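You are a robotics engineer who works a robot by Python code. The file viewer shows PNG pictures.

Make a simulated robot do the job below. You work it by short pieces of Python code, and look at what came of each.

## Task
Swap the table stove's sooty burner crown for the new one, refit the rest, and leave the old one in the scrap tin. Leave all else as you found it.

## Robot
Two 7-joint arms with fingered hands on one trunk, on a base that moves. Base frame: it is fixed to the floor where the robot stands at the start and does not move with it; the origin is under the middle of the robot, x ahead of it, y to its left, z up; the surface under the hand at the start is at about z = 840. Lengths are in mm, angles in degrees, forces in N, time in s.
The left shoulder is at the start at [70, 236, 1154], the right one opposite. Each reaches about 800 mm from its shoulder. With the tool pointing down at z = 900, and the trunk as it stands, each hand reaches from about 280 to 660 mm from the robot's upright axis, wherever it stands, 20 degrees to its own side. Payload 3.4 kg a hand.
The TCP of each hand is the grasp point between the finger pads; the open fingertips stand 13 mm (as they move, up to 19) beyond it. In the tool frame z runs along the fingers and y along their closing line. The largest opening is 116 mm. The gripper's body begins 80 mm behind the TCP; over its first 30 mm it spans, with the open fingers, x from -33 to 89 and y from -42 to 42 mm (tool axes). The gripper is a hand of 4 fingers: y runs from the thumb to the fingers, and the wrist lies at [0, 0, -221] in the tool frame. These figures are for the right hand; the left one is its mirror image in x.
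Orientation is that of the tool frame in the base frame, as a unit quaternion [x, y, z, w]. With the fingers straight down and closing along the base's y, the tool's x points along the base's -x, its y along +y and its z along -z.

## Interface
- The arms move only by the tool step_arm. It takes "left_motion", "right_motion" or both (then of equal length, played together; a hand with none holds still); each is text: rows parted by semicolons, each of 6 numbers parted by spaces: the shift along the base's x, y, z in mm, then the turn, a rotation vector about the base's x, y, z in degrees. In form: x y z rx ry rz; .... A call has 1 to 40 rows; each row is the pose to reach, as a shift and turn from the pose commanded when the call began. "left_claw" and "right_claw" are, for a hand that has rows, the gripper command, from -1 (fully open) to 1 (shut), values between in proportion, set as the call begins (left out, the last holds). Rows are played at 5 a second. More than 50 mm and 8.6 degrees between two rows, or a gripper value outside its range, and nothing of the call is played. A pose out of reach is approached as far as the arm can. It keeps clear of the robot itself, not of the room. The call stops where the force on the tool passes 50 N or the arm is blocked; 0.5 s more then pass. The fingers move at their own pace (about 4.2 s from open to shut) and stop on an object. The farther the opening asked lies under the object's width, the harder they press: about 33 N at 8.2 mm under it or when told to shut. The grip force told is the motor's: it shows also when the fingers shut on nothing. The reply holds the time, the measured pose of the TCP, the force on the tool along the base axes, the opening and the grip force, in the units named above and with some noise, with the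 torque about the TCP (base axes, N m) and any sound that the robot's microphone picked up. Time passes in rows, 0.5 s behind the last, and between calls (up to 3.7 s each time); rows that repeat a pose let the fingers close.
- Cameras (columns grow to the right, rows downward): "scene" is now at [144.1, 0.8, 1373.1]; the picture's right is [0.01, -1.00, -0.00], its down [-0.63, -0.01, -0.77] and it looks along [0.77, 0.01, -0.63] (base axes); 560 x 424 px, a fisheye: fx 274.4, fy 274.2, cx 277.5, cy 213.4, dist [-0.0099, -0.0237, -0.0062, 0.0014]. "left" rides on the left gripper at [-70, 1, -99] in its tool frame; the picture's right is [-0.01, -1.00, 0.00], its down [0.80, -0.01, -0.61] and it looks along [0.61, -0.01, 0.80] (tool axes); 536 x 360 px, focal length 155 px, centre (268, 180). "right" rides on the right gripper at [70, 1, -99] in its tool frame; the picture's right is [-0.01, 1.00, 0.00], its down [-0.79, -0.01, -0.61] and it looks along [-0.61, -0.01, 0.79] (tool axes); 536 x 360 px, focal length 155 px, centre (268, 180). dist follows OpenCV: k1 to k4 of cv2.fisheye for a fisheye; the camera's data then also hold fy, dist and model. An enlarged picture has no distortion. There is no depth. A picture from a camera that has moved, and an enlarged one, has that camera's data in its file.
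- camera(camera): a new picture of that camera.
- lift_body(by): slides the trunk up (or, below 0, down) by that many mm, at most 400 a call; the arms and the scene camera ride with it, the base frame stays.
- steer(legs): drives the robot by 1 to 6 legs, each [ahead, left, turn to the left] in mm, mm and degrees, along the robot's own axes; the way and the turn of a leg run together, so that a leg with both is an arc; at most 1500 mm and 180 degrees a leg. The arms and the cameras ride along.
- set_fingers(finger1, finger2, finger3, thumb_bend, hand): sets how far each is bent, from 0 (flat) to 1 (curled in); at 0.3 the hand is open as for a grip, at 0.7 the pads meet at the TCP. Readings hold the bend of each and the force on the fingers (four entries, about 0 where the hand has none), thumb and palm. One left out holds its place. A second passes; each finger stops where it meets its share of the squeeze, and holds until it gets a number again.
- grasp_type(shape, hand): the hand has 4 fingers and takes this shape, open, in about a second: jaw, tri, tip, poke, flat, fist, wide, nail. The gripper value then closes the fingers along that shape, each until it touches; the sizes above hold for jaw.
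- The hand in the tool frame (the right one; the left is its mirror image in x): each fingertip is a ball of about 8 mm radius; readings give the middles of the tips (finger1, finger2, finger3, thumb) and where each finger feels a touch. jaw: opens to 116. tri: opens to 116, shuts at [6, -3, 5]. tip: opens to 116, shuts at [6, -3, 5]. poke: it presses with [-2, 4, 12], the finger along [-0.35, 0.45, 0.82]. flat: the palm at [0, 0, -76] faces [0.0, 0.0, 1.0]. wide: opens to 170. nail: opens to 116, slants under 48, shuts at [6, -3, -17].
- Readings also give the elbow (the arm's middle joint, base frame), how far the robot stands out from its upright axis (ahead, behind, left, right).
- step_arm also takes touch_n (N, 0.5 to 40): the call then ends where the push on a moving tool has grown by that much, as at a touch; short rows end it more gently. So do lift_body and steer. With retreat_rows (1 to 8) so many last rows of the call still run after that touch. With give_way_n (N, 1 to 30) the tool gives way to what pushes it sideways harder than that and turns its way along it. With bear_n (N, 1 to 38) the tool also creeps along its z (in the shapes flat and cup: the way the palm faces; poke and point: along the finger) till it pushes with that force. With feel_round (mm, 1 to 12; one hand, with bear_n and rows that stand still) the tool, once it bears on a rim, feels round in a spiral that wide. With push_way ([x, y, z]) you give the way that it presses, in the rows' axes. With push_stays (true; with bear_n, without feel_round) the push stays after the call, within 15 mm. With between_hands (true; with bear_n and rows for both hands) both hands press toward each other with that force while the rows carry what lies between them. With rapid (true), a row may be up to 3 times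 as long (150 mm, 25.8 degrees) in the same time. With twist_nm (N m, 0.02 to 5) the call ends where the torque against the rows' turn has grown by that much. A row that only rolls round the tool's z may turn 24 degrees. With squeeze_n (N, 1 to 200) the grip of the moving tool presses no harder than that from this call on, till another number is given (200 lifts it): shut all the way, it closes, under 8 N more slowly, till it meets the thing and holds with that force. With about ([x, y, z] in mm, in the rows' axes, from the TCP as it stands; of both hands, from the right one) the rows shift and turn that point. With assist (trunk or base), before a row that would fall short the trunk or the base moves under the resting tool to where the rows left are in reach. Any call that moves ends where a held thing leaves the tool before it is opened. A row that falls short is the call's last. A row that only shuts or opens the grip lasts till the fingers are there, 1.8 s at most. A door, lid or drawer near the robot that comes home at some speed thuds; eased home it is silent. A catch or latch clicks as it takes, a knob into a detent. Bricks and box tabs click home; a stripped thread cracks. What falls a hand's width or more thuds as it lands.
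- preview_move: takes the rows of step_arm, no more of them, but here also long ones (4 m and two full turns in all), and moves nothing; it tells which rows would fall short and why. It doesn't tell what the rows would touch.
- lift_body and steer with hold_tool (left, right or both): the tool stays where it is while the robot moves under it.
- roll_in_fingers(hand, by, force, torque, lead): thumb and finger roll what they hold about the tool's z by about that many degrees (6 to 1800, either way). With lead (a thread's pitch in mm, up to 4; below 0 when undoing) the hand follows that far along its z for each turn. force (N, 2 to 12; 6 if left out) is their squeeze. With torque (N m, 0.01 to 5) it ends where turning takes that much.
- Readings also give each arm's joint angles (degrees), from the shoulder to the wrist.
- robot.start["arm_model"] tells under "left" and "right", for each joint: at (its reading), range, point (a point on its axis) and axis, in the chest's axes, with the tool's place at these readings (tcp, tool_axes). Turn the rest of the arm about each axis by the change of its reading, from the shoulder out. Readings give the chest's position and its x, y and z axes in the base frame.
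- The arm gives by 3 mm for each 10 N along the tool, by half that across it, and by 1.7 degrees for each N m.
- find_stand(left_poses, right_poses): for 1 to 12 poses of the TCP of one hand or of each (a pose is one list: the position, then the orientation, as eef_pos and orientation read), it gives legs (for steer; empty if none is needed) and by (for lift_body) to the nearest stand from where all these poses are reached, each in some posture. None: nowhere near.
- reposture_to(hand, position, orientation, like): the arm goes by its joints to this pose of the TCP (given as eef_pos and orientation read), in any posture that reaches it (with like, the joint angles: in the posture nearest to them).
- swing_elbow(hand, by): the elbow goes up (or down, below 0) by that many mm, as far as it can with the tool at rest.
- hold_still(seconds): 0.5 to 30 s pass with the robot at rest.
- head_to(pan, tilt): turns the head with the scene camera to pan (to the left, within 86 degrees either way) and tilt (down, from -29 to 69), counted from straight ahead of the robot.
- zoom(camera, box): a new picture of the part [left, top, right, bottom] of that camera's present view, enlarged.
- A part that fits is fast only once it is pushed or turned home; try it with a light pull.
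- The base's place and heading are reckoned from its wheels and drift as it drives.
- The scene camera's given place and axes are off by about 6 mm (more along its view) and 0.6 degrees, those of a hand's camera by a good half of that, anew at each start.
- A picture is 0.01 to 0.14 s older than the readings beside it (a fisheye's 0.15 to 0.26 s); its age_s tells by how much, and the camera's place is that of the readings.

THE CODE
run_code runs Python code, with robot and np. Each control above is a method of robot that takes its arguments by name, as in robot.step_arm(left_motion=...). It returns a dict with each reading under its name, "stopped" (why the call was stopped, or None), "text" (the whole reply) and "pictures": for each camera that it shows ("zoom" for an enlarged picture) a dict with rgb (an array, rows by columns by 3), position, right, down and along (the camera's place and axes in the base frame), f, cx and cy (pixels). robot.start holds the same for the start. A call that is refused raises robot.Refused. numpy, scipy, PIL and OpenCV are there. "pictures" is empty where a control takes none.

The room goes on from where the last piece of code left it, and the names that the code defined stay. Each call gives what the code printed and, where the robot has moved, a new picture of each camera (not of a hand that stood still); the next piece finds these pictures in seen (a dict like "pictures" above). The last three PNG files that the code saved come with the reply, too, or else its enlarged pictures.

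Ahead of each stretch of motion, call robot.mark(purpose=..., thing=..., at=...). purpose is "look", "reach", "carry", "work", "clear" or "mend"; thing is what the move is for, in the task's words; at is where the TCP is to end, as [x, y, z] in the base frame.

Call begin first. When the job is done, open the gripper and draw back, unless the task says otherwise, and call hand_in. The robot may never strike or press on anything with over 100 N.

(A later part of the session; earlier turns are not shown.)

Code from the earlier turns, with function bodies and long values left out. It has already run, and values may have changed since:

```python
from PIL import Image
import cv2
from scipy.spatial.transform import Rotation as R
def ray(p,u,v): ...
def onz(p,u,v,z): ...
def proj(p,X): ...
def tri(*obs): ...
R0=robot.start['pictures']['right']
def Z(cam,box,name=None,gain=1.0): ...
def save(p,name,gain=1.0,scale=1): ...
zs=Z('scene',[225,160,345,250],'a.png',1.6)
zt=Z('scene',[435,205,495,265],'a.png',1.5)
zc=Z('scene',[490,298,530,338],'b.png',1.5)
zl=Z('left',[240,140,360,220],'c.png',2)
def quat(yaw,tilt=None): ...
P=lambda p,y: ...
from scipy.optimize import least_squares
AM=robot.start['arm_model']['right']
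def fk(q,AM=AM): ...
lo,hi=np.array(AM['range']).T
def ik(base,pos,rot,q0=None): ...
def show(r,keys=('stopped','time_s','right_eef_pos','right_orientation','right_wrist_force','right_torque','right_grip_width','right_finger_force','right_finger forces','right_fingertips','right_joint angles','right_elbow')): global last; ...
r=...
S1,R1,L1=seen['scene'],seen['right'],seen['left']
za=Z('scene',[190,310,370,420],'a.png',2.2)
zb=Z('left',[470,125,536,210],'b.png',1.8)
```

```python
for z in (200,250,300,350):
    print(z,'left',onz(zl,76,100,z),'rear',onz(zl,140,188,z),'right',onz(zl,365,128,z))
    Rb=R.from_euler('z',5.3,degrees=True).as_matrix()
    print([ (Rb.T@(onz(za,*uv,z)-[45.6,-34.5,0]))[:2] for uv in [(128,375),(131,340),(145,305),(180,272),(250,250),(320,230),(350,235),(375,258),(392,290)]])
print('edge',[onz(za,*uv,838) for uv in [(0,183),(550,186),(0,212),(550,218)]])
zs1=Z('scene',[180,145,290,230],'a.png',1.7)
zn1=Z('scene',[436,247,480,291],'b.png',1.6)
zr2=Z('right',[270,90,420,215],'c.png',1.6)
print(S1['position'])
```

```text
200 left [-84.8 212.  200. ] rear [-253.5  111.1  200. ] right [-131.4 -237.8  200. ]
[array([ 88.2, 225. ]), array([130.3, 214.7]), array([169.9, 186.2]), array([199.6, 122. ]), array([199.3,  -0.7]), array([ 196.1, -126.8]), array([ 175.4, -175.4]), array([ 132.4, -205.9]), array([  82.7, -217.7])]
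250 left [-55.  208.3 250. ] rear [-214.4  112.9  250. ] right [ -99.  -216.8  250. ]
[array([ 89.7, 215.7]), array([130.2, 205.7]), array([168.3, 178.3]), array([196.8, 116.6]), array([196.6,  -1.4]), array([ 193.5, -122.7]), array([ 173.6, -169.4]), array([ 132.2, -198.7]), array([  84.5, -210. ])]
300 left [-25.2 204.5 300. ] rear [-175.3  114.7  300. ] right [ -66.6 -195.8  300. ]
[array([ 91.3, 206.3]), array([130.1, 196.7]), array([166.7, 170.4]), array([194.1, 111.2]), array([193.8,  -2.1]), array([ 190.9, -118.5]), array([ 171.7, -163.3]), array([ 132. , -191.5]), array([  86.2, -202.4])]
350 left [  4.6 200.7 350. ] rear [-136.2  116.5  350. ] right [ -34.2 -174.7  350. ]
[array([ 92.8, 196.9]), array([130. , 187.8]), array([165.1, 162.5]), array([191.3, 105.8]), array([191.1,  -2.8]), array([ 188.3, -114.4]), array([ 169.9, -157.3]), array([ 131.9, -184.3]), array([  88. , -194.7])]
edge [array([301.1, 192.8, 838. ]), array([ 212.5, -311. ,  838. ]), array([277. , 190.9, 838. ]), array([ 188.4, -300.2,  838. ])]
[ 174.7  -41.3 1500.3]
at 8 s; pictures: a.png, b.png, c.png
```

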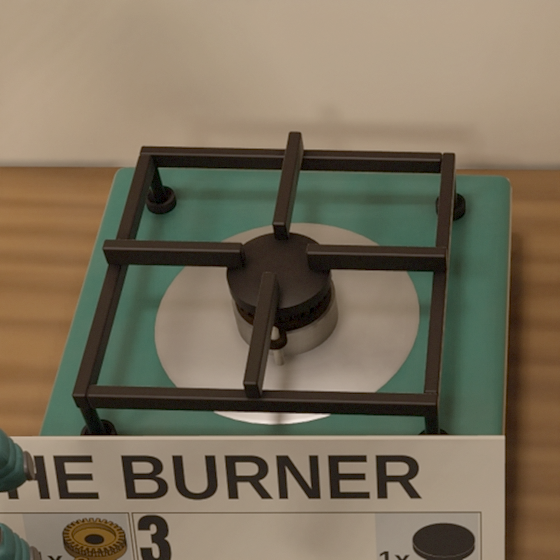

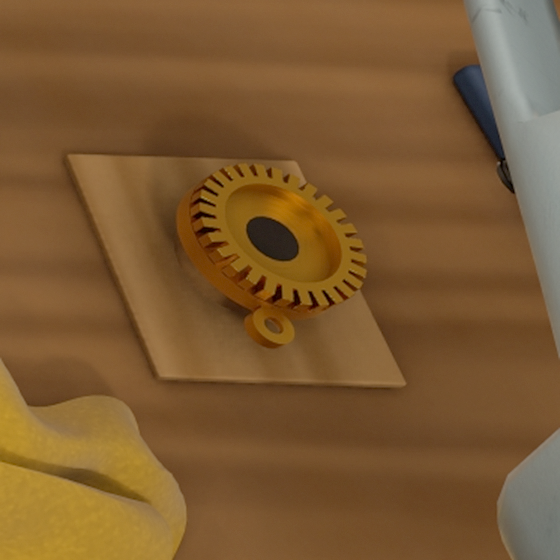

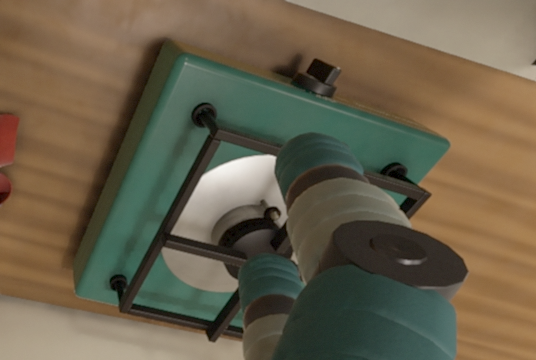

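```python
TH=-10.2
def Rz(a): return R.from_euler('z',a,degrees=True)
def uv2xy(u,v,z=0): return Rz(TH).apply([u,v,z])
def xy2uv(p): return Rz(-TH).apply(p)
print('tri checks')
print('frame BR',tri((zs1,455,153),(zr2,120,311)),tri((zs1,455,153),(zs,452,213)))
print('frame FR',tri((zs1,439,398),(zr2,213,133)))
print('frame FL',tri((zs1,74,393),(zr2,431,193)))
print('sock BR',tri((zs1,451,202),(zr2,118,283)))
print('pin',tri((zs1,275,329),(zr2,274,215)))
print('crown hole',tri((zn1,272,238),(zc,236,225)),'eye',tri((zn1,273,325),(zc,252,288),(zb,465,166)))
print('board',tri((zn1,160,378),(zc,162,317),(zb,461,185)),tri((zn1,67,154),(zc,52,147),(zb,381,152)))
print('card TR',tri((S1,279,218),(R1,418,49),(L1,513,132)))
def rowstr(rows): return '; '.join(' '.join('%.2f'%x for x in r) for r in rows)
cur_p=np.array(last['right_eef_pos']);cur_r=R.from_quat(last['right_orientation'])
def test(u,v,h,way):
    b=uv2xy(u,v);hd=h+TH
    T=Rz(5.3-hd);rows=[]
    for n,p,rot in way:
        p2=T.apply(np.array(p)-b)+[45.6,-34.5,0];r2=T*rot
        rows.append(np.r_[p2-cur_p,(r2*cur_r.inv()).as_rotvec(degrees=True)])
    r=robot.preview_move(right_motion=rowstr(rows));print((u,v,h),b,r['text'])
    for n,p,rot in way:
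        q,e,el=ik((b[0],b[1],hd,150),p,rot);print('   ',n,q,round(e,1),el)
way=[('up',[690,-5,1050],quat(-5)),('stove',[690,-5,935],quat(-5)),('up',[690,-5,1000],quat(-5)),('mid',[600,-300,1000],quat(-20)),('tin',[678,-597,875],quat(-40,Rz(-35).apply([0,-18,0]))),('mid',[500,-600,950],quat(-30)),('new',[352,-633,860],quat(-20))]
for c in [(15,-100,45),(20,-125,55),(32,-175,65)]: test(*c,way)
```

```text
tri checks
frame BR (array([ 762.2, -113.3,  958.2]), [6.4, 6.4]) (array([ 751.6, -114.1,  959.4]), [0.3, 0.3])
frame FR (array([586.5, -76.7, 950.1]), [5.4, 5.4])
frame FL (array([617.6, 109.4, 956.1]), [5.1, 5.1])
sock BR (array([ 764.5, -109.6,  914.5]), [5.9, 5.9])
pin (array([658.1,   4.7, 938.4]), [5.0, 5.0])
crown hole (array([ 343.5, -612.9,  875.2]), [1.5, 1.5]) eye (array([ 319.1, -606.6,  862.5]), [3.7, 1.2, 3.2])
board (array([ 308.8, -540.4,  886.3]), [9.6, 13.9, 22.9]) (array([ 355.7, -499.4,  915.4]), [23.1, 8.5, 30.8])
card TR (array([ 453.2,  -89.2, 1105.4]), [6.7, 4.9, 3.0])
(15, -100, 45) [  -2.9 -101.1    0. ] every row is in reach
right fingertips at the last pose, as now bent (base frame): [[127.0, -616.0, 856.0], [152.0, -645.0, 856.0], [52.0, -731.0, 856.0], [27.0, -702.0, 856.0]]
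    up [  78.5   28.4  -68.    40.8 -109.    93.   139.8] 0.0 [ 455.4 -199.6 1264.7]
    stove [  71.9   17.   -71.2   17.9 -108.    77.7  129.9] 0.1 [ 432.5 -151.2 1229.5]
    up [  74.5   26.3  -69.    36.5 -109.3   87.2  138. ] 0.0 [ 450.2 -191.7 1245.9]
    mid [ 50.9  92.5 -66.7  98.2 -90.7  74.4 151. ] 0.0 [ 360.6 -469.8 1303.6]
    tin [ 22.3  75.  -57.5  30.7 -72.9  43.7 113.4] 0.0 [ 377.4 -438.1 1222.6]
    mid [  60.5  116.4 -105.7   78.7  -64.5   52.9  106.5] 0.0 [ 263.4 -516.6 1344.5]
    new [  80.4  130.8 -135.3   83.9  -72.6   39.4   86.9] 0.0 [ 179.4 -529.8 1310.4]
(20, -125, 55) [  -2.5 -126.6    0. ] every row is in reach
right fingertips at the last pose, as now bent (base frame): [[41.0, -602.0, 856.0], [61.0, -635.0, 856.0], [-53.0, -702.0, 856.0], [-73.0, -669.0, 856.0]]
    up [  72.1   45.7  -62.6   57.  -108.2   95.2  147.3] 0.0 [ 483.  -228.  1252.9]
    stove [  63.4   40.   -65.7   46.  -108.9   80.9  143.1] 0.0 [ 470.5 -208.7 1213.7]
    up [  67.8   44.3  -63.7   54.2 -108.7   89.1  146.2] 0.0 [ 478.8 -224.4 1235.3]
    mid [ 53.2 107.6 -77.  104.5 -84.9  66.  151.9] 0.0 [ 373.8 -464.7 1342.3]
    tin [ 15.8  88.  -88.1  42.2 -28.   30.6 104.3] 0.0 [ 413.2 -430.  1267.3]
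    mid [  71.3  130.4 -115.7   81.4  -68.3   53.8  105.8] 0.0 [ 263.1 -512.5 1342.1]
    new [  37.7  107.7 -147.    83.8   41.2   26.7   11.3] 0.2 [ 357.1 -475.9 1342.7]
(32, -175, 65) [   0.5 -177.9    0. ] right hand would fall short: row 7 (row 7: joint 2, 3 at its end (1 is at the shoulder); short by 10.0 mm and 1.0 degrees; another posture of the arm reaches the last pose; with assist the robot looks for a place from which the rows are in reach)
right fingertips at the last pose, as now bent (base frame): [[-20.0, -557.0, 856.0], [-7.0, -593.0, 856.0], [-130.0, -639.0, 856.0], [-144.0, -604.0, 856.0]]
    up [  67.6   56.3  -59.    62.9 -106.4   95.1  152.3] 0.0 [ 503.4 -245.3 1252.4]
    stove [  58.5   50.7  -62.4   53.2 -106.9   80.5  148.9] 0.0 [ 492.3 -229.5 1214.9]
    up [  63.1   54.9  -60.3   60.3 -106.6   88.7  151.5] 0.0 [ 499.7 -242.7 1236.4]
    mid [ 55.  118.1 -84.2 110.2 -82.9  61.  155.8] 0.0 [ 393.5 -471.9 1365.4]
    tin [  96.6  113.4 -144.7   55.5  -71.8   33.8  126. ] 0.0 [ 391.9 -479.  1269.5]
    mid [  73.7  144.5 -119.4   88.4  -72.2   52.8  109.2] 0.0 [ 262.6 -526.8 1348. ]
    new [  -8.4   91.2 -128.2   88.8  -92.7  -46.4  167.7] 0.0 [ 445.7 -431.1 1289.5]
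at 8 s; pictures: scene
```

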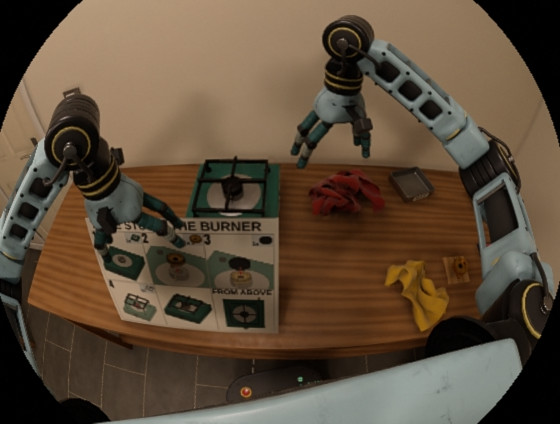

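```python
robot.mark(purpose='reach',thing='pan support',at=[547,-201,1172])
r=robot.steer(legs=[[-55,-87,0],[0,0,38.7]],hold_tool='right'); show(r)
if not r['stopped']:
    r=robot.head_to(pan=-52,tilt=50); last=r; print(r['left_eef_pos'])
```

```text
time_s: 16.0
right_eef_pos: [545.0, -205.6, 1171.9]
right_orientation: [-0.043, 0.999, 0.0, 0.0]
right_wrist_force: [0.7, -0.9, 0.1]
right_torque: [0.04, 0.01, 0.01]
right_grip_width: 115.7
right_finger_force: 0.1
right_bend: [0.3, 0.3, 0.3, 0.3]
right_finger forces: [0.1, 0.0, 0.0, 0.0, 0.1, 0.0]
right_fingertips: [[18.4, 66.1, 5.2], [-19.7, 65.7, 5.3], [-19.0, -65.6, 4.9], [19.6, -66.2, 4.9]]
right_joint angles: [64.4, 102.1, -50.1, 118.5, -78.3, 100.2, 148.1]
right_elbow: [383.6, -459.1, 1336.3]
robot x, y, heading: [0.9, -124.9, 43.3]
chest position: [1.5, -119.8, 1302.3]
stops so far: 1
[178.8, 247.8, 1156.7]
at 17 s; pictures: scene, left
```

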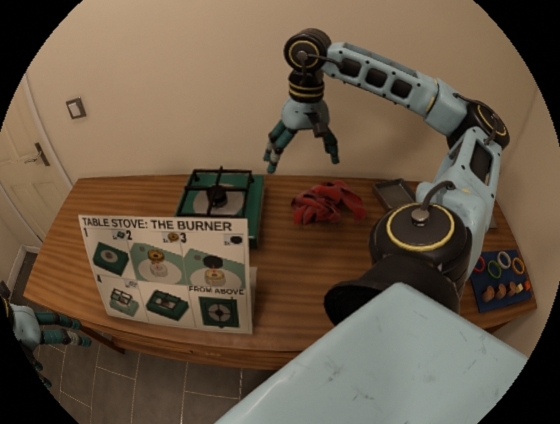

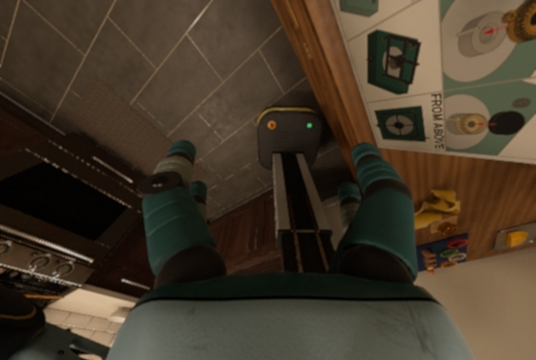

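```python
S2=seen['scene'];L2=seen['left']
zcard=Z('scene',[72,205,258,340],'a.png',1.4)
zs2=Z('scene',[172,155,270,235],'b.png',1.7)
zr3=Z('right',[270,90,420,215],'c.png',1.6)
print(S2['position'],zr3['position'],zr3['f'],zs2['f'])
```

```text
[ 117.8  -98.5 1506.1] [ 475.5 -210.1 1272. ] 445.4 1453.7
at 17 s; pictures: a.png, b.png, c.png
```

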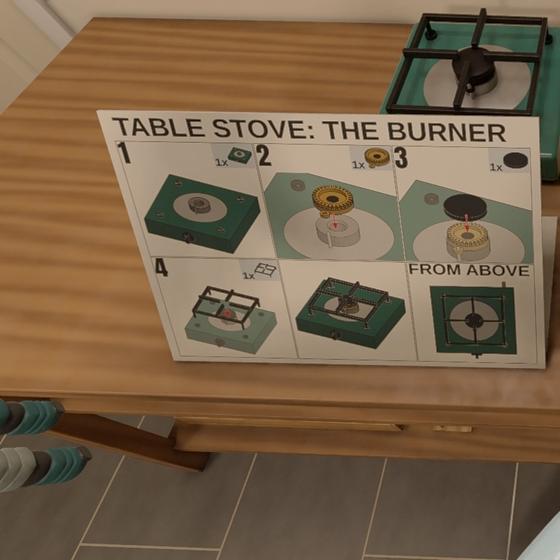

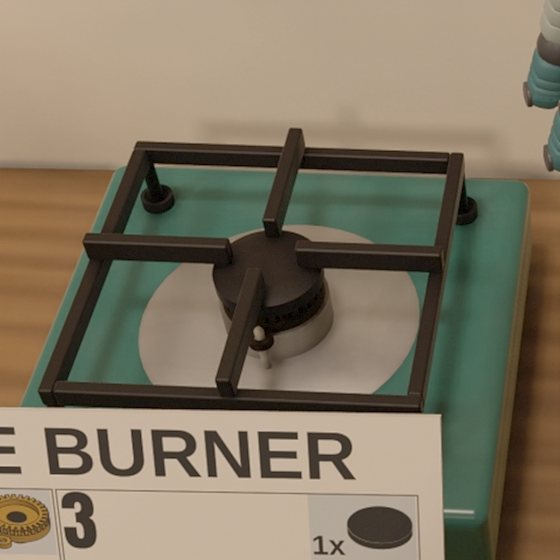

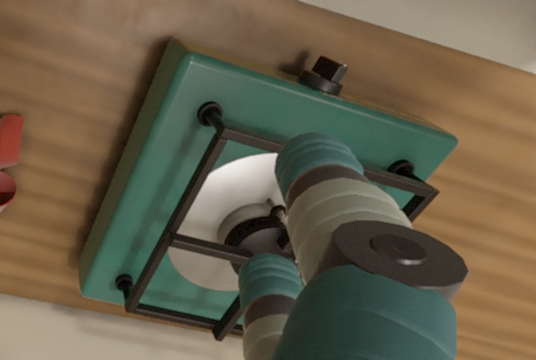

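```python
print('frame BR',tri((zs2,464,154),(zr3,125,311)))
print('frame FR',tri((zs2,422,402),(zr3,219,131)))
print('frame FL',tri((zs2,38,391),(zr3,439,191)))
print('bar R outer',tri((zs2,443,250),(zr3,172,240)))
print('bar back outer',tri((zs2,296,128),(zr3,217,340)))
print('sock BR',tri((zs2,462,206),(zr3,123,283)))
print('pin',tri((zs2,259,327),(zr3,280,212)))
for z in (965,970,975): print(z,[onz(zs2,*uv,z) for uv in [(443,250),(297,244),(230,242),(84,238),(296,128),(223,381)]])
print('card TR',tri((zs2,441,414),(L2,536,168)), onz(zs2,441,414,1090))
zf=Z('right',[130,110,410,230],'a.png',1.6)
zh=Z('scene',[255,115,345,180],'b.png',1.6)
def tool(r=None):
    r=r or last
    return np.array(r['right_eef_pos']),R.from_quat(r['right_orientation'])
def tips(r=None):
    r=r or last;p,q=tool(r);return p+q.apply(np.array(r['right_fingertips']))
def overlay(p,pts,name,gain=1.6,rad=None,scale=2):
    im=(255*(p['rgb']/255.)**(1/gain)).astype(np.uint8);im=cv2.resize(im,None,fx=scale,fy=scale,interpolation=cv2.INTER_CUBIC)
    for X in pts:
        if rad:
            d=X-p['position'];D=np.linalg.norm(d);d/=D;a=np.cross(d,[.3,.5,.1]);a/=np.linalg.norm(a);b=np.cross(d,a)
            rr=rad*D/np.sqrt(D*D-rad*rad)
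            c=[X+rr*(np.cos(t)*a+np.sin(t)*b) for t in np.linspace(0,6.283,40)]
        else: c=[X]
        for uv in proj(p,c): cv2.circle(im,tuple(np.round((uv+.5)*scale-.5).astype(int)),1,(255,0,0),-1)
    Image.fromarray(im).save(name)
overlay(zf,tips(),'a.png',rad=8);overlay(zh,tips(),'b.png',rad=8)
```

```text
frame BR (array([ 769.2, -112.6,  952.3]), [6.8, 6.8])
frame FR (array([588.5, -74.9, 946.9]), [5.2, 5.2])
frame FL (array([619.8, 112.4, 953.8]), [6.1, 6.1])
bar R outer (array([673. , -94.1, 969.1]), [5.6, 5.6])
bar back outer (array([784.4, -20.5, 970.2]), [6.3, 6.3])
sock BR (array([ 771.6, -108.2,  908.4]), [6.0, 6.0])
pin (array([659.3,   5.8, 938. ]), [3.9, 3.9])
965 [array([670.4, -97.1, 965. ]), array([686.1, -21. , 965. ]), array([692.7,  14. , 965. ]), array([707. ,  90.7, 965. ]), array([780.9, -21.7, 965. ]), array([595.7,  15.8, 965. ])]
970 [array([665.3, -97.1, 970. ]), array([680.8, -21.8, 970. ]), array([687.4,  13. , 970. ]), array([701.5,  88.9, 970. ]), array([774.8, -22.5, 970. ]), array([591.3,  14.8, 970. ])]
975 [array([660.2, -97.1, 975. ]), array([675.6, -22.5, 975. ]), array([682.1,  11.9, 975. ]), array([696.1,  87.2, 975. ]), array([768.7, -23.2, 975. ]), array([586.9,  13.7, 975. ])]
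card TR (array([ 443.4,  -91.4, 1070.6]), [23.3, 23.3]) [ 457.7  -90.1 1090. ]
at 17 s; pictures: a.png, b.png
```

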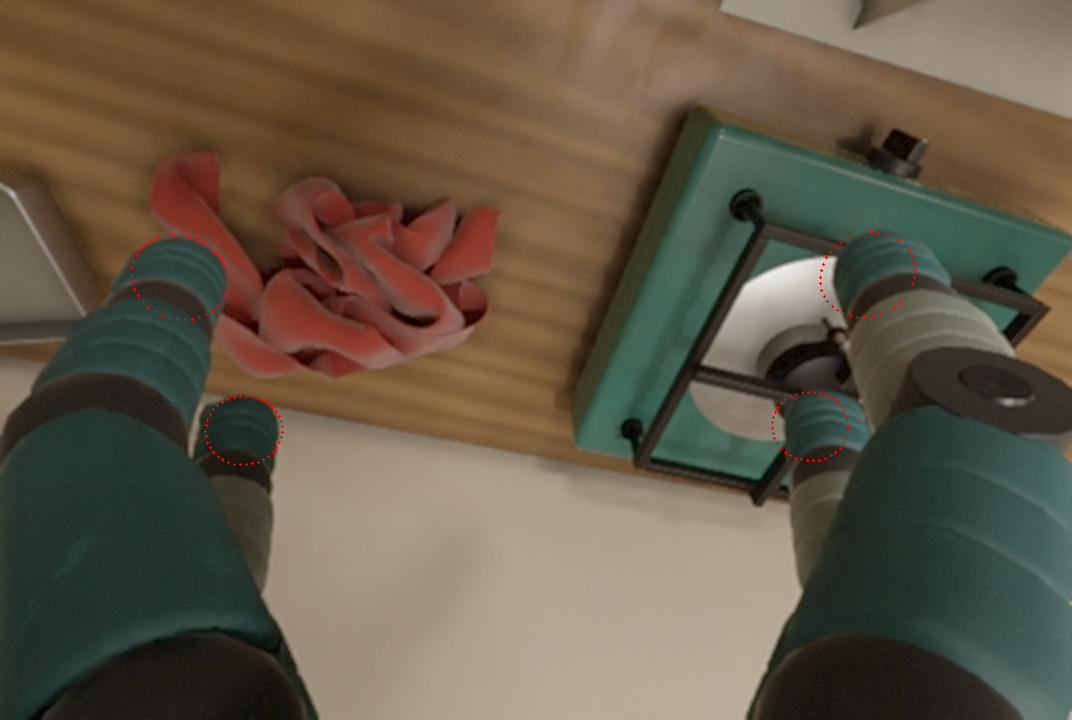

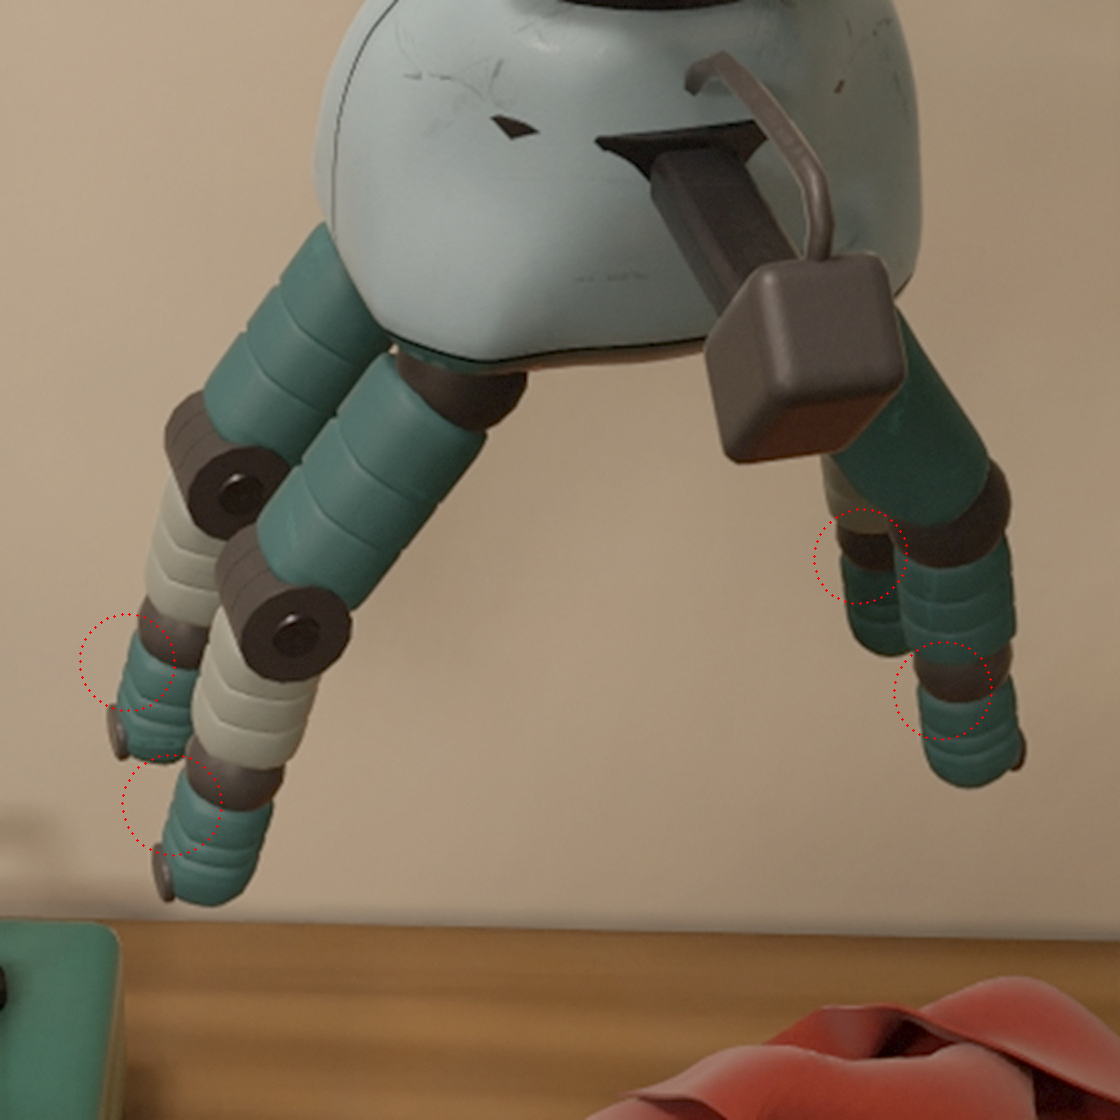

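```python
from scipy.spatial.transform import Slerp
from scipy.ndimage import gaussian_filter1d
cmd_p,cmd_r=tool()
def claw(w): return float(np.clip(1-2*w/116,-1,1))
def plan(ways,step=35,ang=7.5,blend=12,ease=True):
    # ways: list of (pos,rot); rounded corners, eased ends
    ps=[cmd_p]+[np.array(w[0],float) for w in ways];rs=[cmd_r]+[w[1] for w in ways]
    s=[0]
    for i in range(1,len(ps)):
        s.append(s[-1]+max(np.linalg.norm(ps[i]-ps[i-1])/step,np.degrees((rs[i]*rs[i-1].inv()).magnitude())/ang,1e-3))
    s=np.array(s);L=s[-1]
    V=np.array([np.r_[p-cmd_p,(r*cmd_r.inv()).as_rotvec(degrees=True)] for p,r in zip(ps,rs)])
    N=1001;g=np.linspace(0,L,N);D=np.stack([np.interp(g,s,V[:,k]) for k in range(6)],1)
    if len(ways)>1 and blend>0:
        E=np.r_[2*D[0]-D[:0:-1],D,2*D[-1]-D[-2::-1]]
        D=gaussian_filter1d(E,min(blend/step/L*N,N/5),axis=0)[N-1:2*N-1]
    n=int(np.ceil(L))+(2 if ease and L>1 else 0)
    w=np.ones(n)
    if ease and n>=4: w[0]=w[-1]=.3;w[1]=w[-2]=.75
    t=np.cumsum(w)/w.sum()*L
    return np.stack([np.interp(t,g,D[:,k]) for k in range(6)],1)
def play(rows,quiet=False,**kw):
    global cmd_p,cmd_r,last
    r=robot.step_arm(right_motion=rowstr(rows),**kw);last=r
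    if r['stopped'] or 'bear_n' in kw or 'give_way_n' in kw: cmd_p,cmd_r=tool(r)
    else:
        cmd_p=cmd_p+np.array(rows[-1][:3]);cmd_r=R.from_rotvec(rows[-1][3:],degrees=True)*cmd_r
    if not quiet: show(r);print('cmd',cmd_p,'ypr',ypr(tool(r)[1]))
    return r
def ypr(q): return np.round((q*R.from_quat([0,1,0,0]).inv()).as_euler('ZYX',degrees=True),2).tolist()
def go(ways,step=35,ang=7.5,blend=12,hold=0,**kw):
    rows=plan(ways,step,ang,blend)
    if hold: rows=np.r_[rows,[rows[-1]]*hold]
    return play(rows,**kw)
ways=[([660,-75,1075],quat(70)),([684,-45,1030],quat(79))]
rows=plan(ways);print(rows);pv=robot.preview_move(right_motion=rowstr(rows));print(pv['text'])
if 'every row' in pv['text']:
    robot.mark(purpose='reach',thing='pan support',at=[684,-45,970])
    r=play(rows,right_claw=claw(50))
```

```text
[[   3.7    4.2   -3.1    0.     0.     2.1]
 [  13.    14.7  -10.9    0.     0.     7.4]
 [  25.4   28.8  -21.4    0.     0.    14.4]
 [  37.8   42.8  -31.8    0.     0.    21.4]
 [  50.1   56.9  -42.2    0.     0.    28.4]
 [  62.5   70.9  -52.6    0.     0.    35.4]
 [  74.9   85.   -63.     0.     0.    42.4]
 [  87.3   99.   -73.5    0.     0.    49.4]
 [  99.7  113.1  -83.9    0.     0.    56.4]
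 [ 112.1  127.3  -95.1    0.     0.    63.3]
 [ 125.1  143.1 -115.7    0.     0.    68.8]
 [ 135.   155.5 -134.3    0.     0.    72.6]
 [ 139.   160.5 -141.8    0.     0.    74.1]]
every row is in reach
right fingertips at the last pose, as now bent (base frame): [[614.0, -51.0, 1027.0], [622.0, -13.0, 1027.0], [751.0, -39.0, 1027.0], [744.0, -76.0, 1027.0]]
time_s: 21.2
right_eef_pos: [684.5, -43.3, 1033.6]
right_orientation: [-0.637, 0.771, 0.001, 0.001]
right_wrist_force: [0.9, -0.8, 1.2]
right_torque: [-0.02, -0.04, -0.02]
right_grip_width: 50.0
right_finger_force: 0.0
right_bend: [0.53, 0.53, 0.53, 0.53]
right_finger forces: [0.0, 0.0, 0.0, 0.0, 0.0, 0.0]
right_fingertips: [[19.1, 33.4, 4.5], [-18.9, 33.2, 4.8], [-19.9, -33.7, 5.1], [18.9, -32.3, 4.7]]
right_joint angles: [65.1, 53.0, -57.9, 67.7, -108.1, 94.8, 64.3]
right_elbow: [479.9, -273.2, 1238.2]
right joints allow a turn about the tool's z of: [110.0, -230.0]
robot x, y, heading: [0.9, -124.9, 43.3]
chest position: [1.3, -120.4, 1303.5]
stops so far: 1
cmd [ 684.  -45. 1030.] ypr [79.13, -0.16, 0.02]
at 21 s; pictures: scene, right
```

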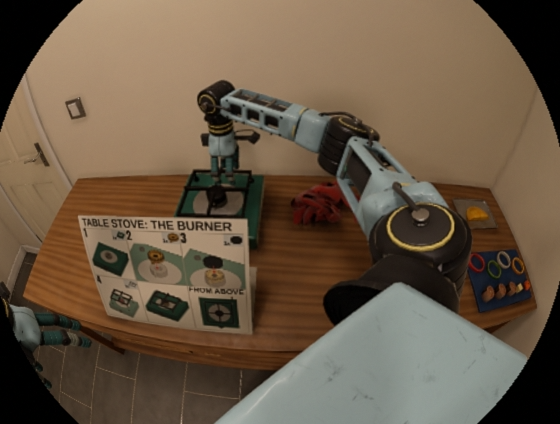

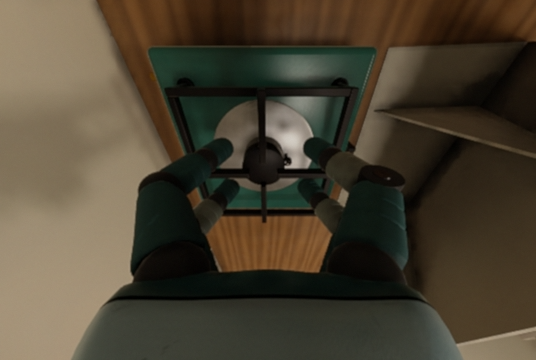

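```python
def grid(p,name,gain=1.7,scale=2,stepp=50):
    im=(255*(p['rgb']/255.)**(1/gain)).astype(np.uint8);im=cv2.resize(im,None,fx=scale,fy=scale,interpolation=cv2.INTER_CUBIC)
    Image.fromarray(im).save(name)
rA=last;S3=seen['scene'];R3=seen['right']
zA=Z('right',[140,35,390,230]);grid(zA,'a.png',1.9)
zA2=Z('right',[225,130,305,190]);grid(zA2,'b.png',2.0)
zs3=Z('scene',[172,155,270,235]);grid(zs3,'c.png',1.8)
print(zA['position'],zA2['position'],R3['position'])
```

```text
[ 670.  -111.5 1133. ] [ 670.  -111.5 1133. ] [ 670.  -111.5 1133. ]
at 21 s; pictures: a.png, b.png, c.png
```

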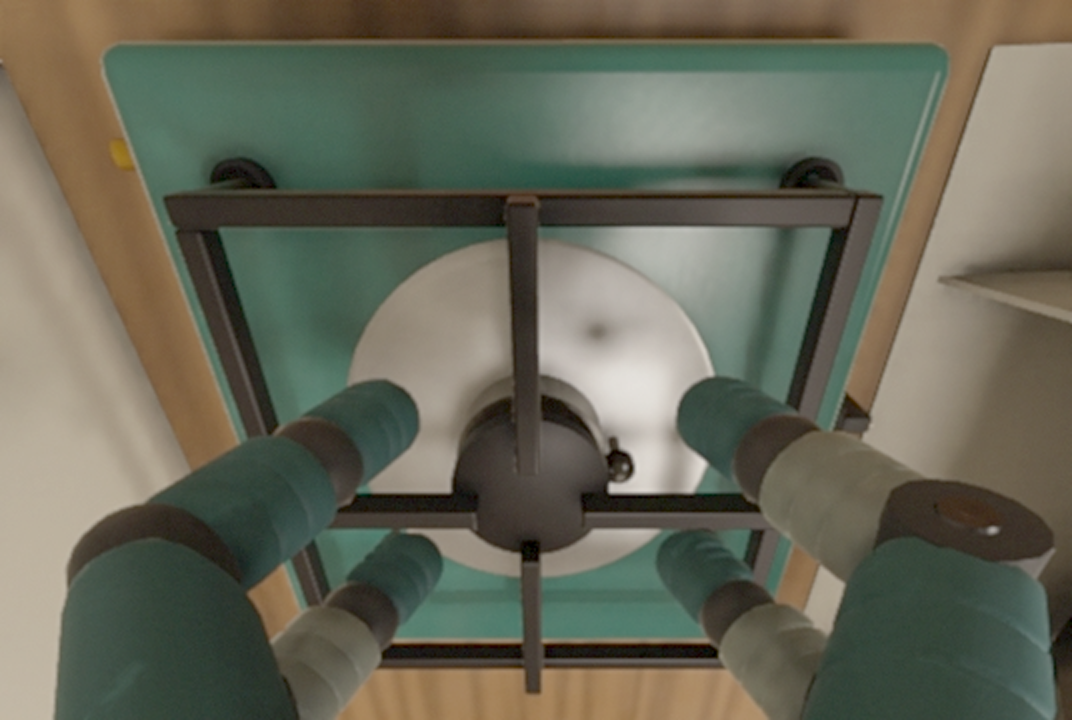

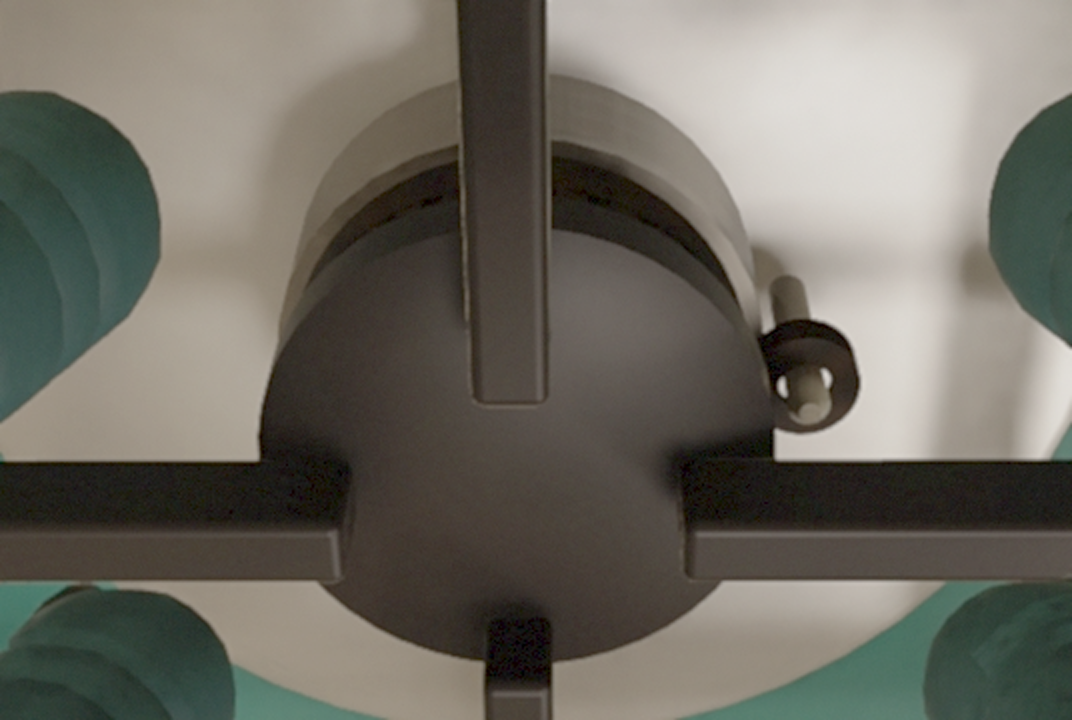

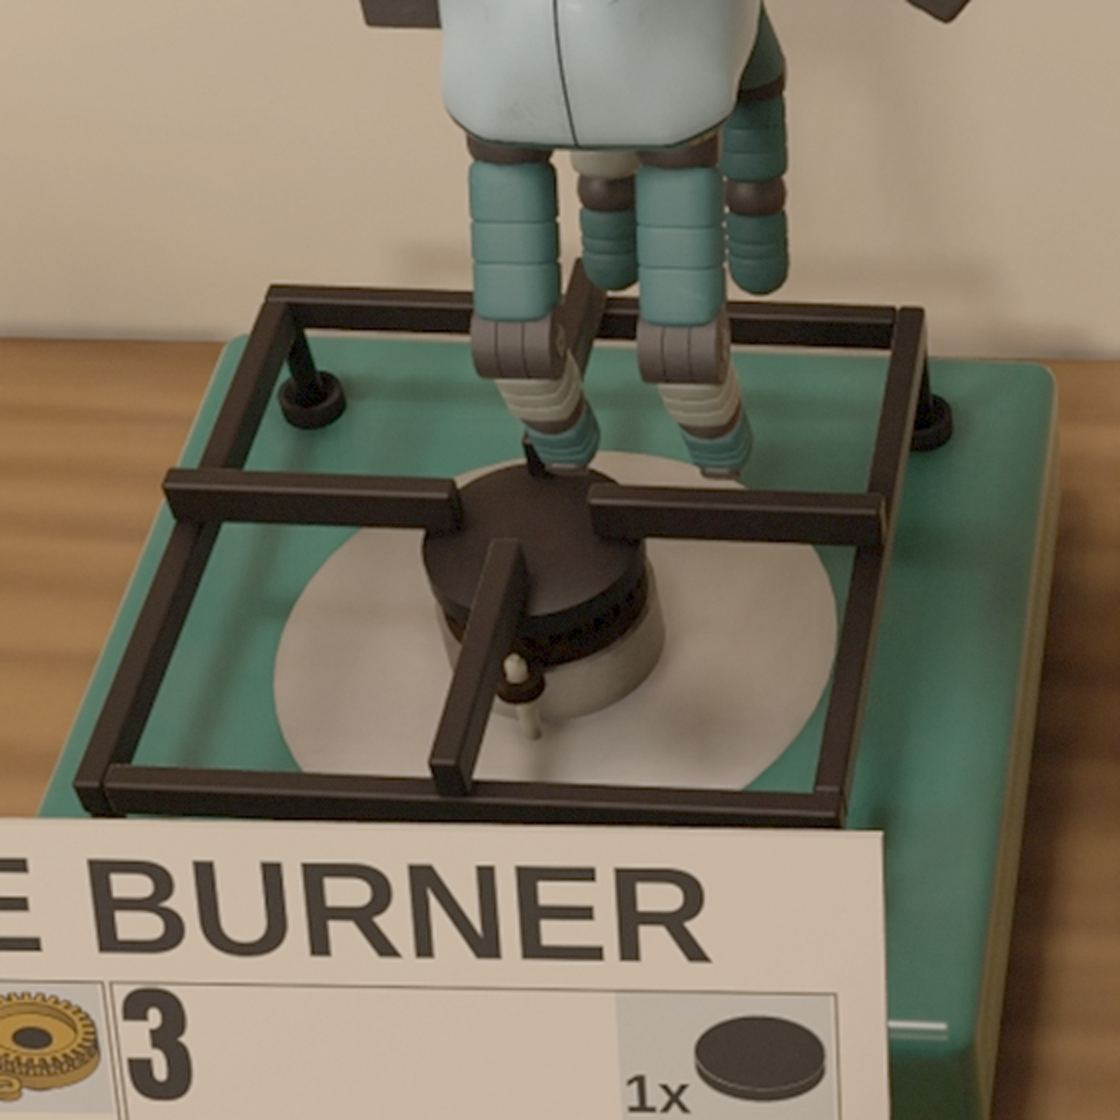

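```python
h2=lambda u,v:((u+.5)/2-.5,(v+.5)/2-.5)
OBS=[]
def add(p,cam,d,two=True,sig=1.0):
    for k,uv in d.items(): OBS.append((p,cam,k,h2(*uv) if two else uv,sig))
add(zA,'r',dict(BR=(164,197),FR=(882,197),Ro=(523,202),Ri=(527,474),Lo=(533,692)))
add(zA2,'r',dict(Ri=(511,404),Bi=(338,555),Fi=(692,553),Li=(518,682),pin=(810,410),pinb=(787,291)),sig=2)
add(zs3,'s',dict(BR=(925,308),FR=(843,799),FL=(75,783),BL=(270,285),Ro=(884,500),Ri=(592,491),Li=(456,486),Lo=(166,475),Fi=(506,539),Fo=(445,765),pin=(515,657),pinb=(531,732)))
add(zs2,'s',dict(Bo=(296,128),Bi=(271,222)),two=False)
add(zr3,'r',dict(BR=(125,311),FR=(223,130),FL=(439,191),Ro=(172,241),Bo=(217,340)),two=False,sig=2)
KN={}
t=tips(rA)
for i in range(4): KN['tA%d'%i]=t[i]
t0=np.array([545.0,-205.6,1171.9])+R.from_quat([-0.043,0.999,0,0]).apply([[19,66,5],[-19,66,5],[-19,-66,5],[19,-66,5]])
for i in range(4): KN['t0%d'%i]=t0[i]
add(zs3,'s',dict(tA0=(718,445),tA1=(563,440),tA2=(608,262),tA3=(758,264)),sig=4)
add(zh,'s',dict(t00=(212,862),t01=(157,722),t02=(888,617),t03=(970,742)),sig=5)
add(zA,'r',dict(tA0=(712,410),tA1=(686,558),tA2=(414,561),tA3=(384,413)),sig=4)
CAL={'r':np.zeros(6),'s':np.zeros(6)}
def cor(p,cam,c=None):
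    c=CAL[cam] if c is None else c
    M=np.stack([p['right'],p['down'],p['along']],1);q=dict(p)
    U,_,Vt=np.linalg.svd(M);M=U@Vt
    q['position']=p['position']+M@c[:3];M2=M@R.from_rotvec(c[3:],degrees=True).as_matrix()
    q['right'],q['down'],q['along']=M2.T;return q
def model(g):
    cx,cy,th,a,zf,ro,ri,zb,rp,zp,zd=g
    L=dict(BR=(a,-a,zf),FR=(-a,-a,zf),FL=(-a,a,zf),BL=(a,a,zf),Ro=(0,-ro,zb),Ri=(0,-ri,zb),Lo=(0,ro,zb),Li=(0,ri,zb),Fo=(-ro,0,zb),Fi=(-ri,0,zb),Bo=(ro,0,zb),Bi=(ri,0,zb),pin=(-rp,0,zp),pinb=(-rp,0,zd))
    return {k:Rz(th).apply(v)+[cx,cy,0] for k,v in L.items()}
def res(x,pr=False):
    C={'r':x[:6],'s':x[6:12]};M=model(x[12:]);M.update(KN);out=[]
    for p,cam,k,uv,sig in OBS:
        e=(proj(cor(p,cam,C[cam]),M[k])[0]-uv);out+=list(e/sig)
        if pr: print(cam,k,e,end=' | ')
    return np.r_[out,x[:3]/3,x[3:6]/.35,x[6:9]/6,x[9:12]/.6]
s=least_squares(res,np.r_[np.zeros(12),693,4,-11,94,960,95,18,972,34,940,910],loss='soft_l1');res(s.x,True)
print();print(np.round(s.x,2).tolist());print(np.sqrt(np.diag(np.linalg.inv(s.jac.T@s.jac))))
CAL={'r':s.x[:6],'s':s.x[6:12]};G=s.x[12:]
```

```text
r BR [-0.3  0.6] | r FR [0.6 0.3] | r Ro [-0.6  0.2] | r Ri [0.7 0.3] | r Lo [0.4 0.7] | r Ri [-0.2 -1.4] | r Bi [ 1.4 -2.3] | r Fi [-2.2 -1.6] | r Li [-0.3  0.5] | r pin [0.5 0.2] | r pinb [0.2 0.1] | s BR [ 0.1 -0.7] | s FR [-1.4  6.4] | s FL [ 0.1 -0.1] | s BL [1.1 0.2] | s Ro [0.3 0.6] | s Ri [0.4 0.1] | s Li [-1.   0.2] | s Lo [-0.5  0.7] | s Fi [ 1.6 -0.5] | s Fo [-0.3 -1.3] | s pin [0.4 0. ] | s pinb [ 2.  -0.2] | s Bo [-2.2  0.2] | s Bi [-3.9 -1.6] | r BR [0.2 0.4] | r FR [ 0.8 -1.4] | r FL [-0.7  0.5] | r Ro [-1.8  1.8] | r Bo [0.  0.6] | s tA0 [ 3.3 -0.4] | s tA1 [ 2.4 -0. ] | s tA2 [1.6 0.3] | s tA3 [1.6 2.5] | s t00 [-2.   0.7] | s t01 [ 0.7 -0.2] |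 s t02 [ 0.7 -2.3] | s t03 [-0.2  0.9] | r tA0 [0.6 1.3] | r tA1 [-0.1  0.4] | r tA2 [-2.9  1.3] | r tA3 [0.1 1.7] | 
[-0.74, 1.14, -0.57, -0.13, 0.02, 0.02, -7.44, -1.43, -0.28, 0.85, 0.17, 0.24, 699.6, 1.58, -11.43, 95.16, 959.95, 95.87, 18.49, 973.91, 34.58, 945.79, 916.13]
[1.  1.  1.1 0.2 0.2 0.2 3.  2.3 3.2 0.2 0.2 0.2 0.8 0.9 0.3 0.5 1.5 0.5 0.3 1.4 0.4 1.5 1.7]
at 21 s; pictures: none, as the robot has not moved
```

```python
cmd_p,cmd_r=tool()
C0=np.array([G[0],G[1],0]);YAW=G[2]
gp=C0+Rz(YAW).apply([0,-51,971.5])
robot.mark(purpose='reach',thing='pan support',at=gp.tolist())
r=go([(gp+[0,0,20],quat(YAW+90)),(gp,quat(YAW+90))],step=14,blend=4,right_claw=claw(30))
zB=Z('right',[170,40,370,230]);grid(zB,'a.png',1.9)
zs4=Z('scene',[190,165,260,225]);grid(zs4,'b.png',1.8)
```

```text
time_s: 23.1
right_eef_pos: [689.2, -48.6, 969.4]
right_orientation: [-0.632, 0.775, 0.0, -0.001]
right_wrist_force: [0.2, -0.4, 0.7]
right_torque: [-0.01, -0.02, 0.03]
right_grip_width: 30.6
right_finger_force: 0.2
right_bend: [0.6, 0.6, 0.6, 0.59]
right_finger forces: [0.0, 0.0, 0.0, 0.0, 0.1, 0.0]
right_fingertips: [[18.9, 23.0, 5.3], [-19.1, 23.7, 4.7], [-18.0, -22.8, 4.3], [18.9, -22.9, 4.0]]
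right_joint angles: [59.8, 50.8, -59.5, 62.2, -109.2, 86.8, 62.0]
right_elbow: [472.5, -263.8, 1220.0]
right joints allow a turn about the tool's z of: [110.0, -230.0]
robot x, y, heading: [0.9, -124.9, 43.3]
chest position: [1.3, -120.3, 1303.5]
stops so far: 1
cmd [689.5 -48.4 971.5] ypr [78.39, 0.09, 0.07]
at 23 s; pictures: scene, right, a.png, b.png
```

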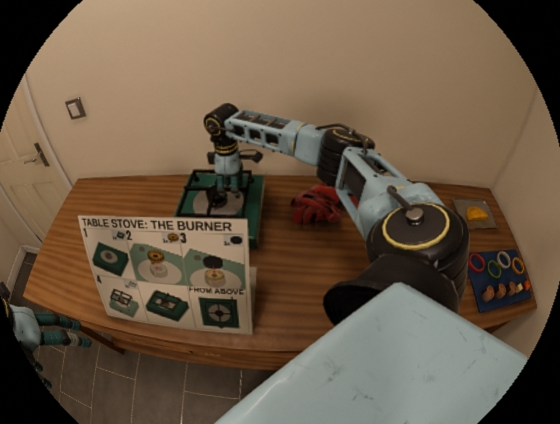

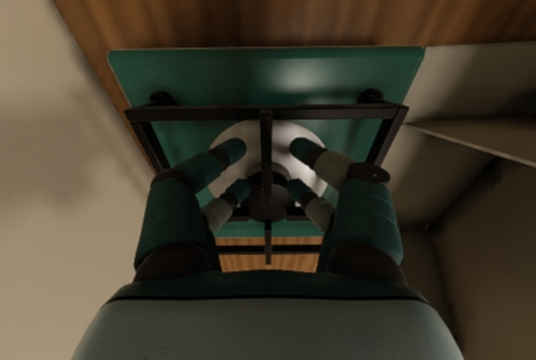

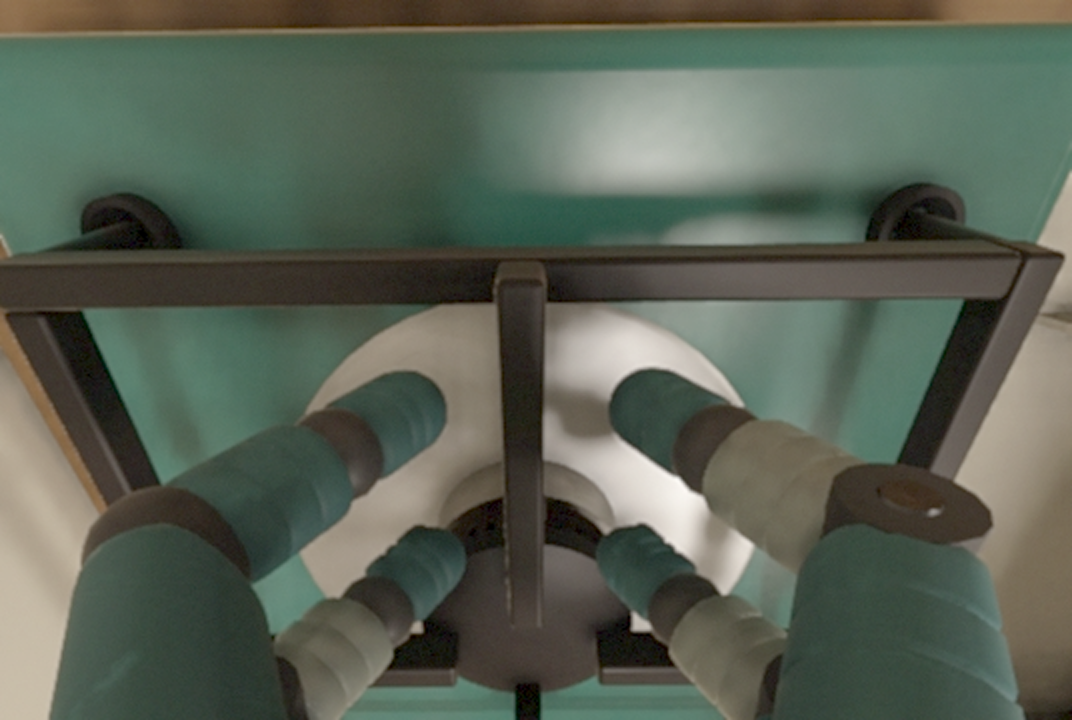

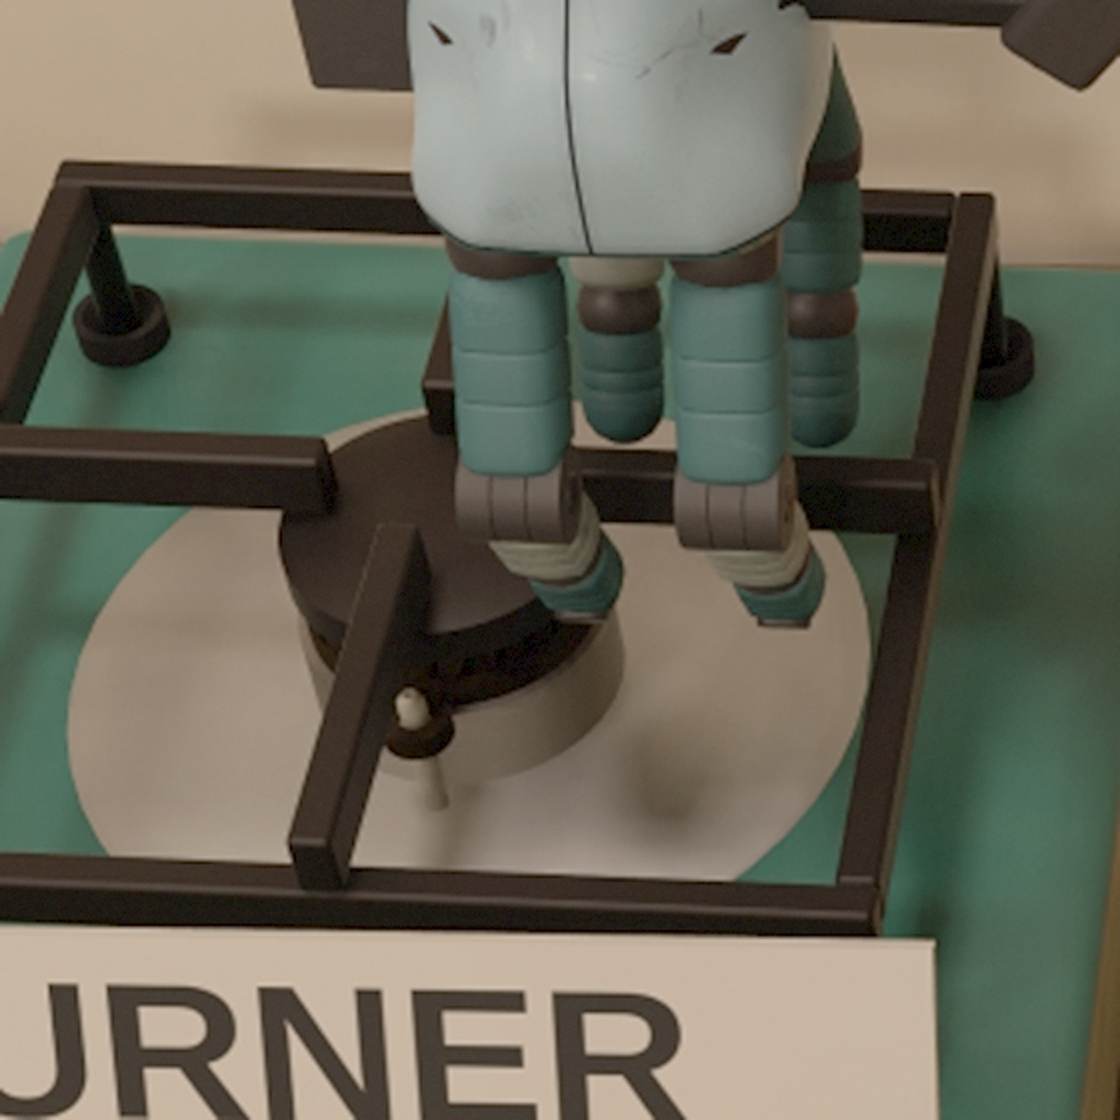

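```python
rB=last
add(zB,'r',dict(FR=(1064,256),Ro=(520,276),Ri=(526,626),Bi=(454,677),Fi=(604,674)))
t=tips(rB)
for i in range(4): KN['tB%d'%i]=t[i]
add(zB,'r',dict(tB0=(648,407),tB1=(630,556),tB2=(433,557),tB3=(408,409)),sig=4)
add(zs4,'s',dict(tB0=(784,585),tB1=(581,578),tB2=(622,401),tB3=(819,405)),sig=4)
OBS=[o for o in OBS if not(o[1]=='s' and o[2]=='FR')]
s=least_squares(res,s.x,loss='soft_l1');res(s.x,True)
print();print(np.round(s.x,2).tolist());print(np.sqrt(np.diag(np.linalg.inv(s.jac.T@s.jac))))
CAL={'r':s.x[:6],'s':s.x[6:12]};G=s.x[12:]
def circ(c,r,z,n=48): return [np.array([c[0]+r*np.cos(t),c[1]+r*np.sin(t),z]) for t in np.linspace(0,2*np.pi,n,endpoint=False)]
def fitcirc(p,uvs,z):
    X=np.array([onz(p,*uv,z) for uv in uvs])[:,:2]
    f=least_squares(lambda c:np.linalg.norm(X-c[:2],axis=1)-c[2],np.r_[X.mean(0),20]);return np.round(f.x,2).tolist(),round(float(np.abs(f.fun).max()),2)
capuv=[h2(*uv) for uv in [(260,435),(275,365),(350,277),(440,236),(580,232),(680,277),(750,355),(774,440),(720,584),(640,640),(560,660),(480,658),(390,633),(322,583)]]
for z in (950,954,958): print(z,fitcirc(cor(zA2,'r'),capuv,z))
r=robot.camera(camera='right');print(r['text'])
```

```text
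r BR [-0.2  0. ] | r FR [ 0.2 -0.9] | r Ro [-1. -1.] | r Ri [ 0.6 -0.3] | r Lo [0.4 1.3] | r Ri [-0.7 -3.4] | r Bi [ 0.5 -3.2] | r Fi [-2.  -2.7] | r Li [-0.5  0.3] | r pin [0.4 0. ] | r pinb [0.1 0.3] | s BR [ 0.2 -0.3] | s FL [-0.2  0.1] | s BL [ 1.2 -0.2] | s Ro [0.2 1.2] | s Ri [0.5 0.4] | s Li [-1.2  0.3] | s Lo [-0.7  0.5] | s Fi [ 1.4 -0.1] | s Fo [-0.6 -0.8] | s pin [ 0.2 -0. ] | s pinb [ 1.8 -0.1] | s Bo [-2.  0.] | s Bi [-3.9 -1.6] | r BR [0.4 1.6] | r FR [ 0.8 -1.4] | r FL [0.5 0.7] | r Ro [-1.7  2.5] | r Bo [0.8 2.1] | s tA0 [ 3.1 -1.7] | s tA1 [ 2.4 -1.5] | s tA2 [ 1.7 -1.1] | s tA3 [1.5 1.3] | s t00 [-2.9  0.8] | s t01 [ 0.1 -0. ] | s t02 [-1.  -1.5] | s t03 [-2.3  1.8] | r tA0 [0.6 0.3] | r tA1 [0.  0.4] | r tA2 [-3.8  1.5] | r tA3 [-1.2  1. ] | r FR [-0.7  0.4] | r Ro [1.3 2.1] | r Ri [ 1.2 -0.1] | r Bi [1.3 0.3] | r Fi [-1.  1.] | r tB0 [-1.9  0.3] | r tB1 [-0.1  1.6] | r tB2 [-1.5  0.7] | r tB3 [0.2 1.9] | s tB0 [0.4 0.6] | s tB1 [-1.3  0.3] | s tB2 [2.7 1.3] | s tB3 [0.2 2.2] | 
[-0.25, 2.1, 0.45, 0.27, -0.09, 0.07, -7.18, -2.38, -2.4, 0.71, 0.2, 0.14, 699.63, 1.86, -11.45, 95.55, 958.35, 96.28, 18.64, 972.47, 34.67, 944.36, 914.44]
[0.7 0.7 0.9 0.2 0.2 0.2 3.  2.2 2.9 0.2 0.2 0.2 0.6 0.6 0.2 0.4 1.  0.5 0.2 0.9 0.4 1.1 1.3]
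950 ([700.42, 5.46, 30.24], 0.26)
954 ([699.77, 2.96, 29.58], 0.26)
958 ([699.12, 0.45, 28.92], 0.25)
taken
at 23 s; pictures: none, as the robot has not moved
```

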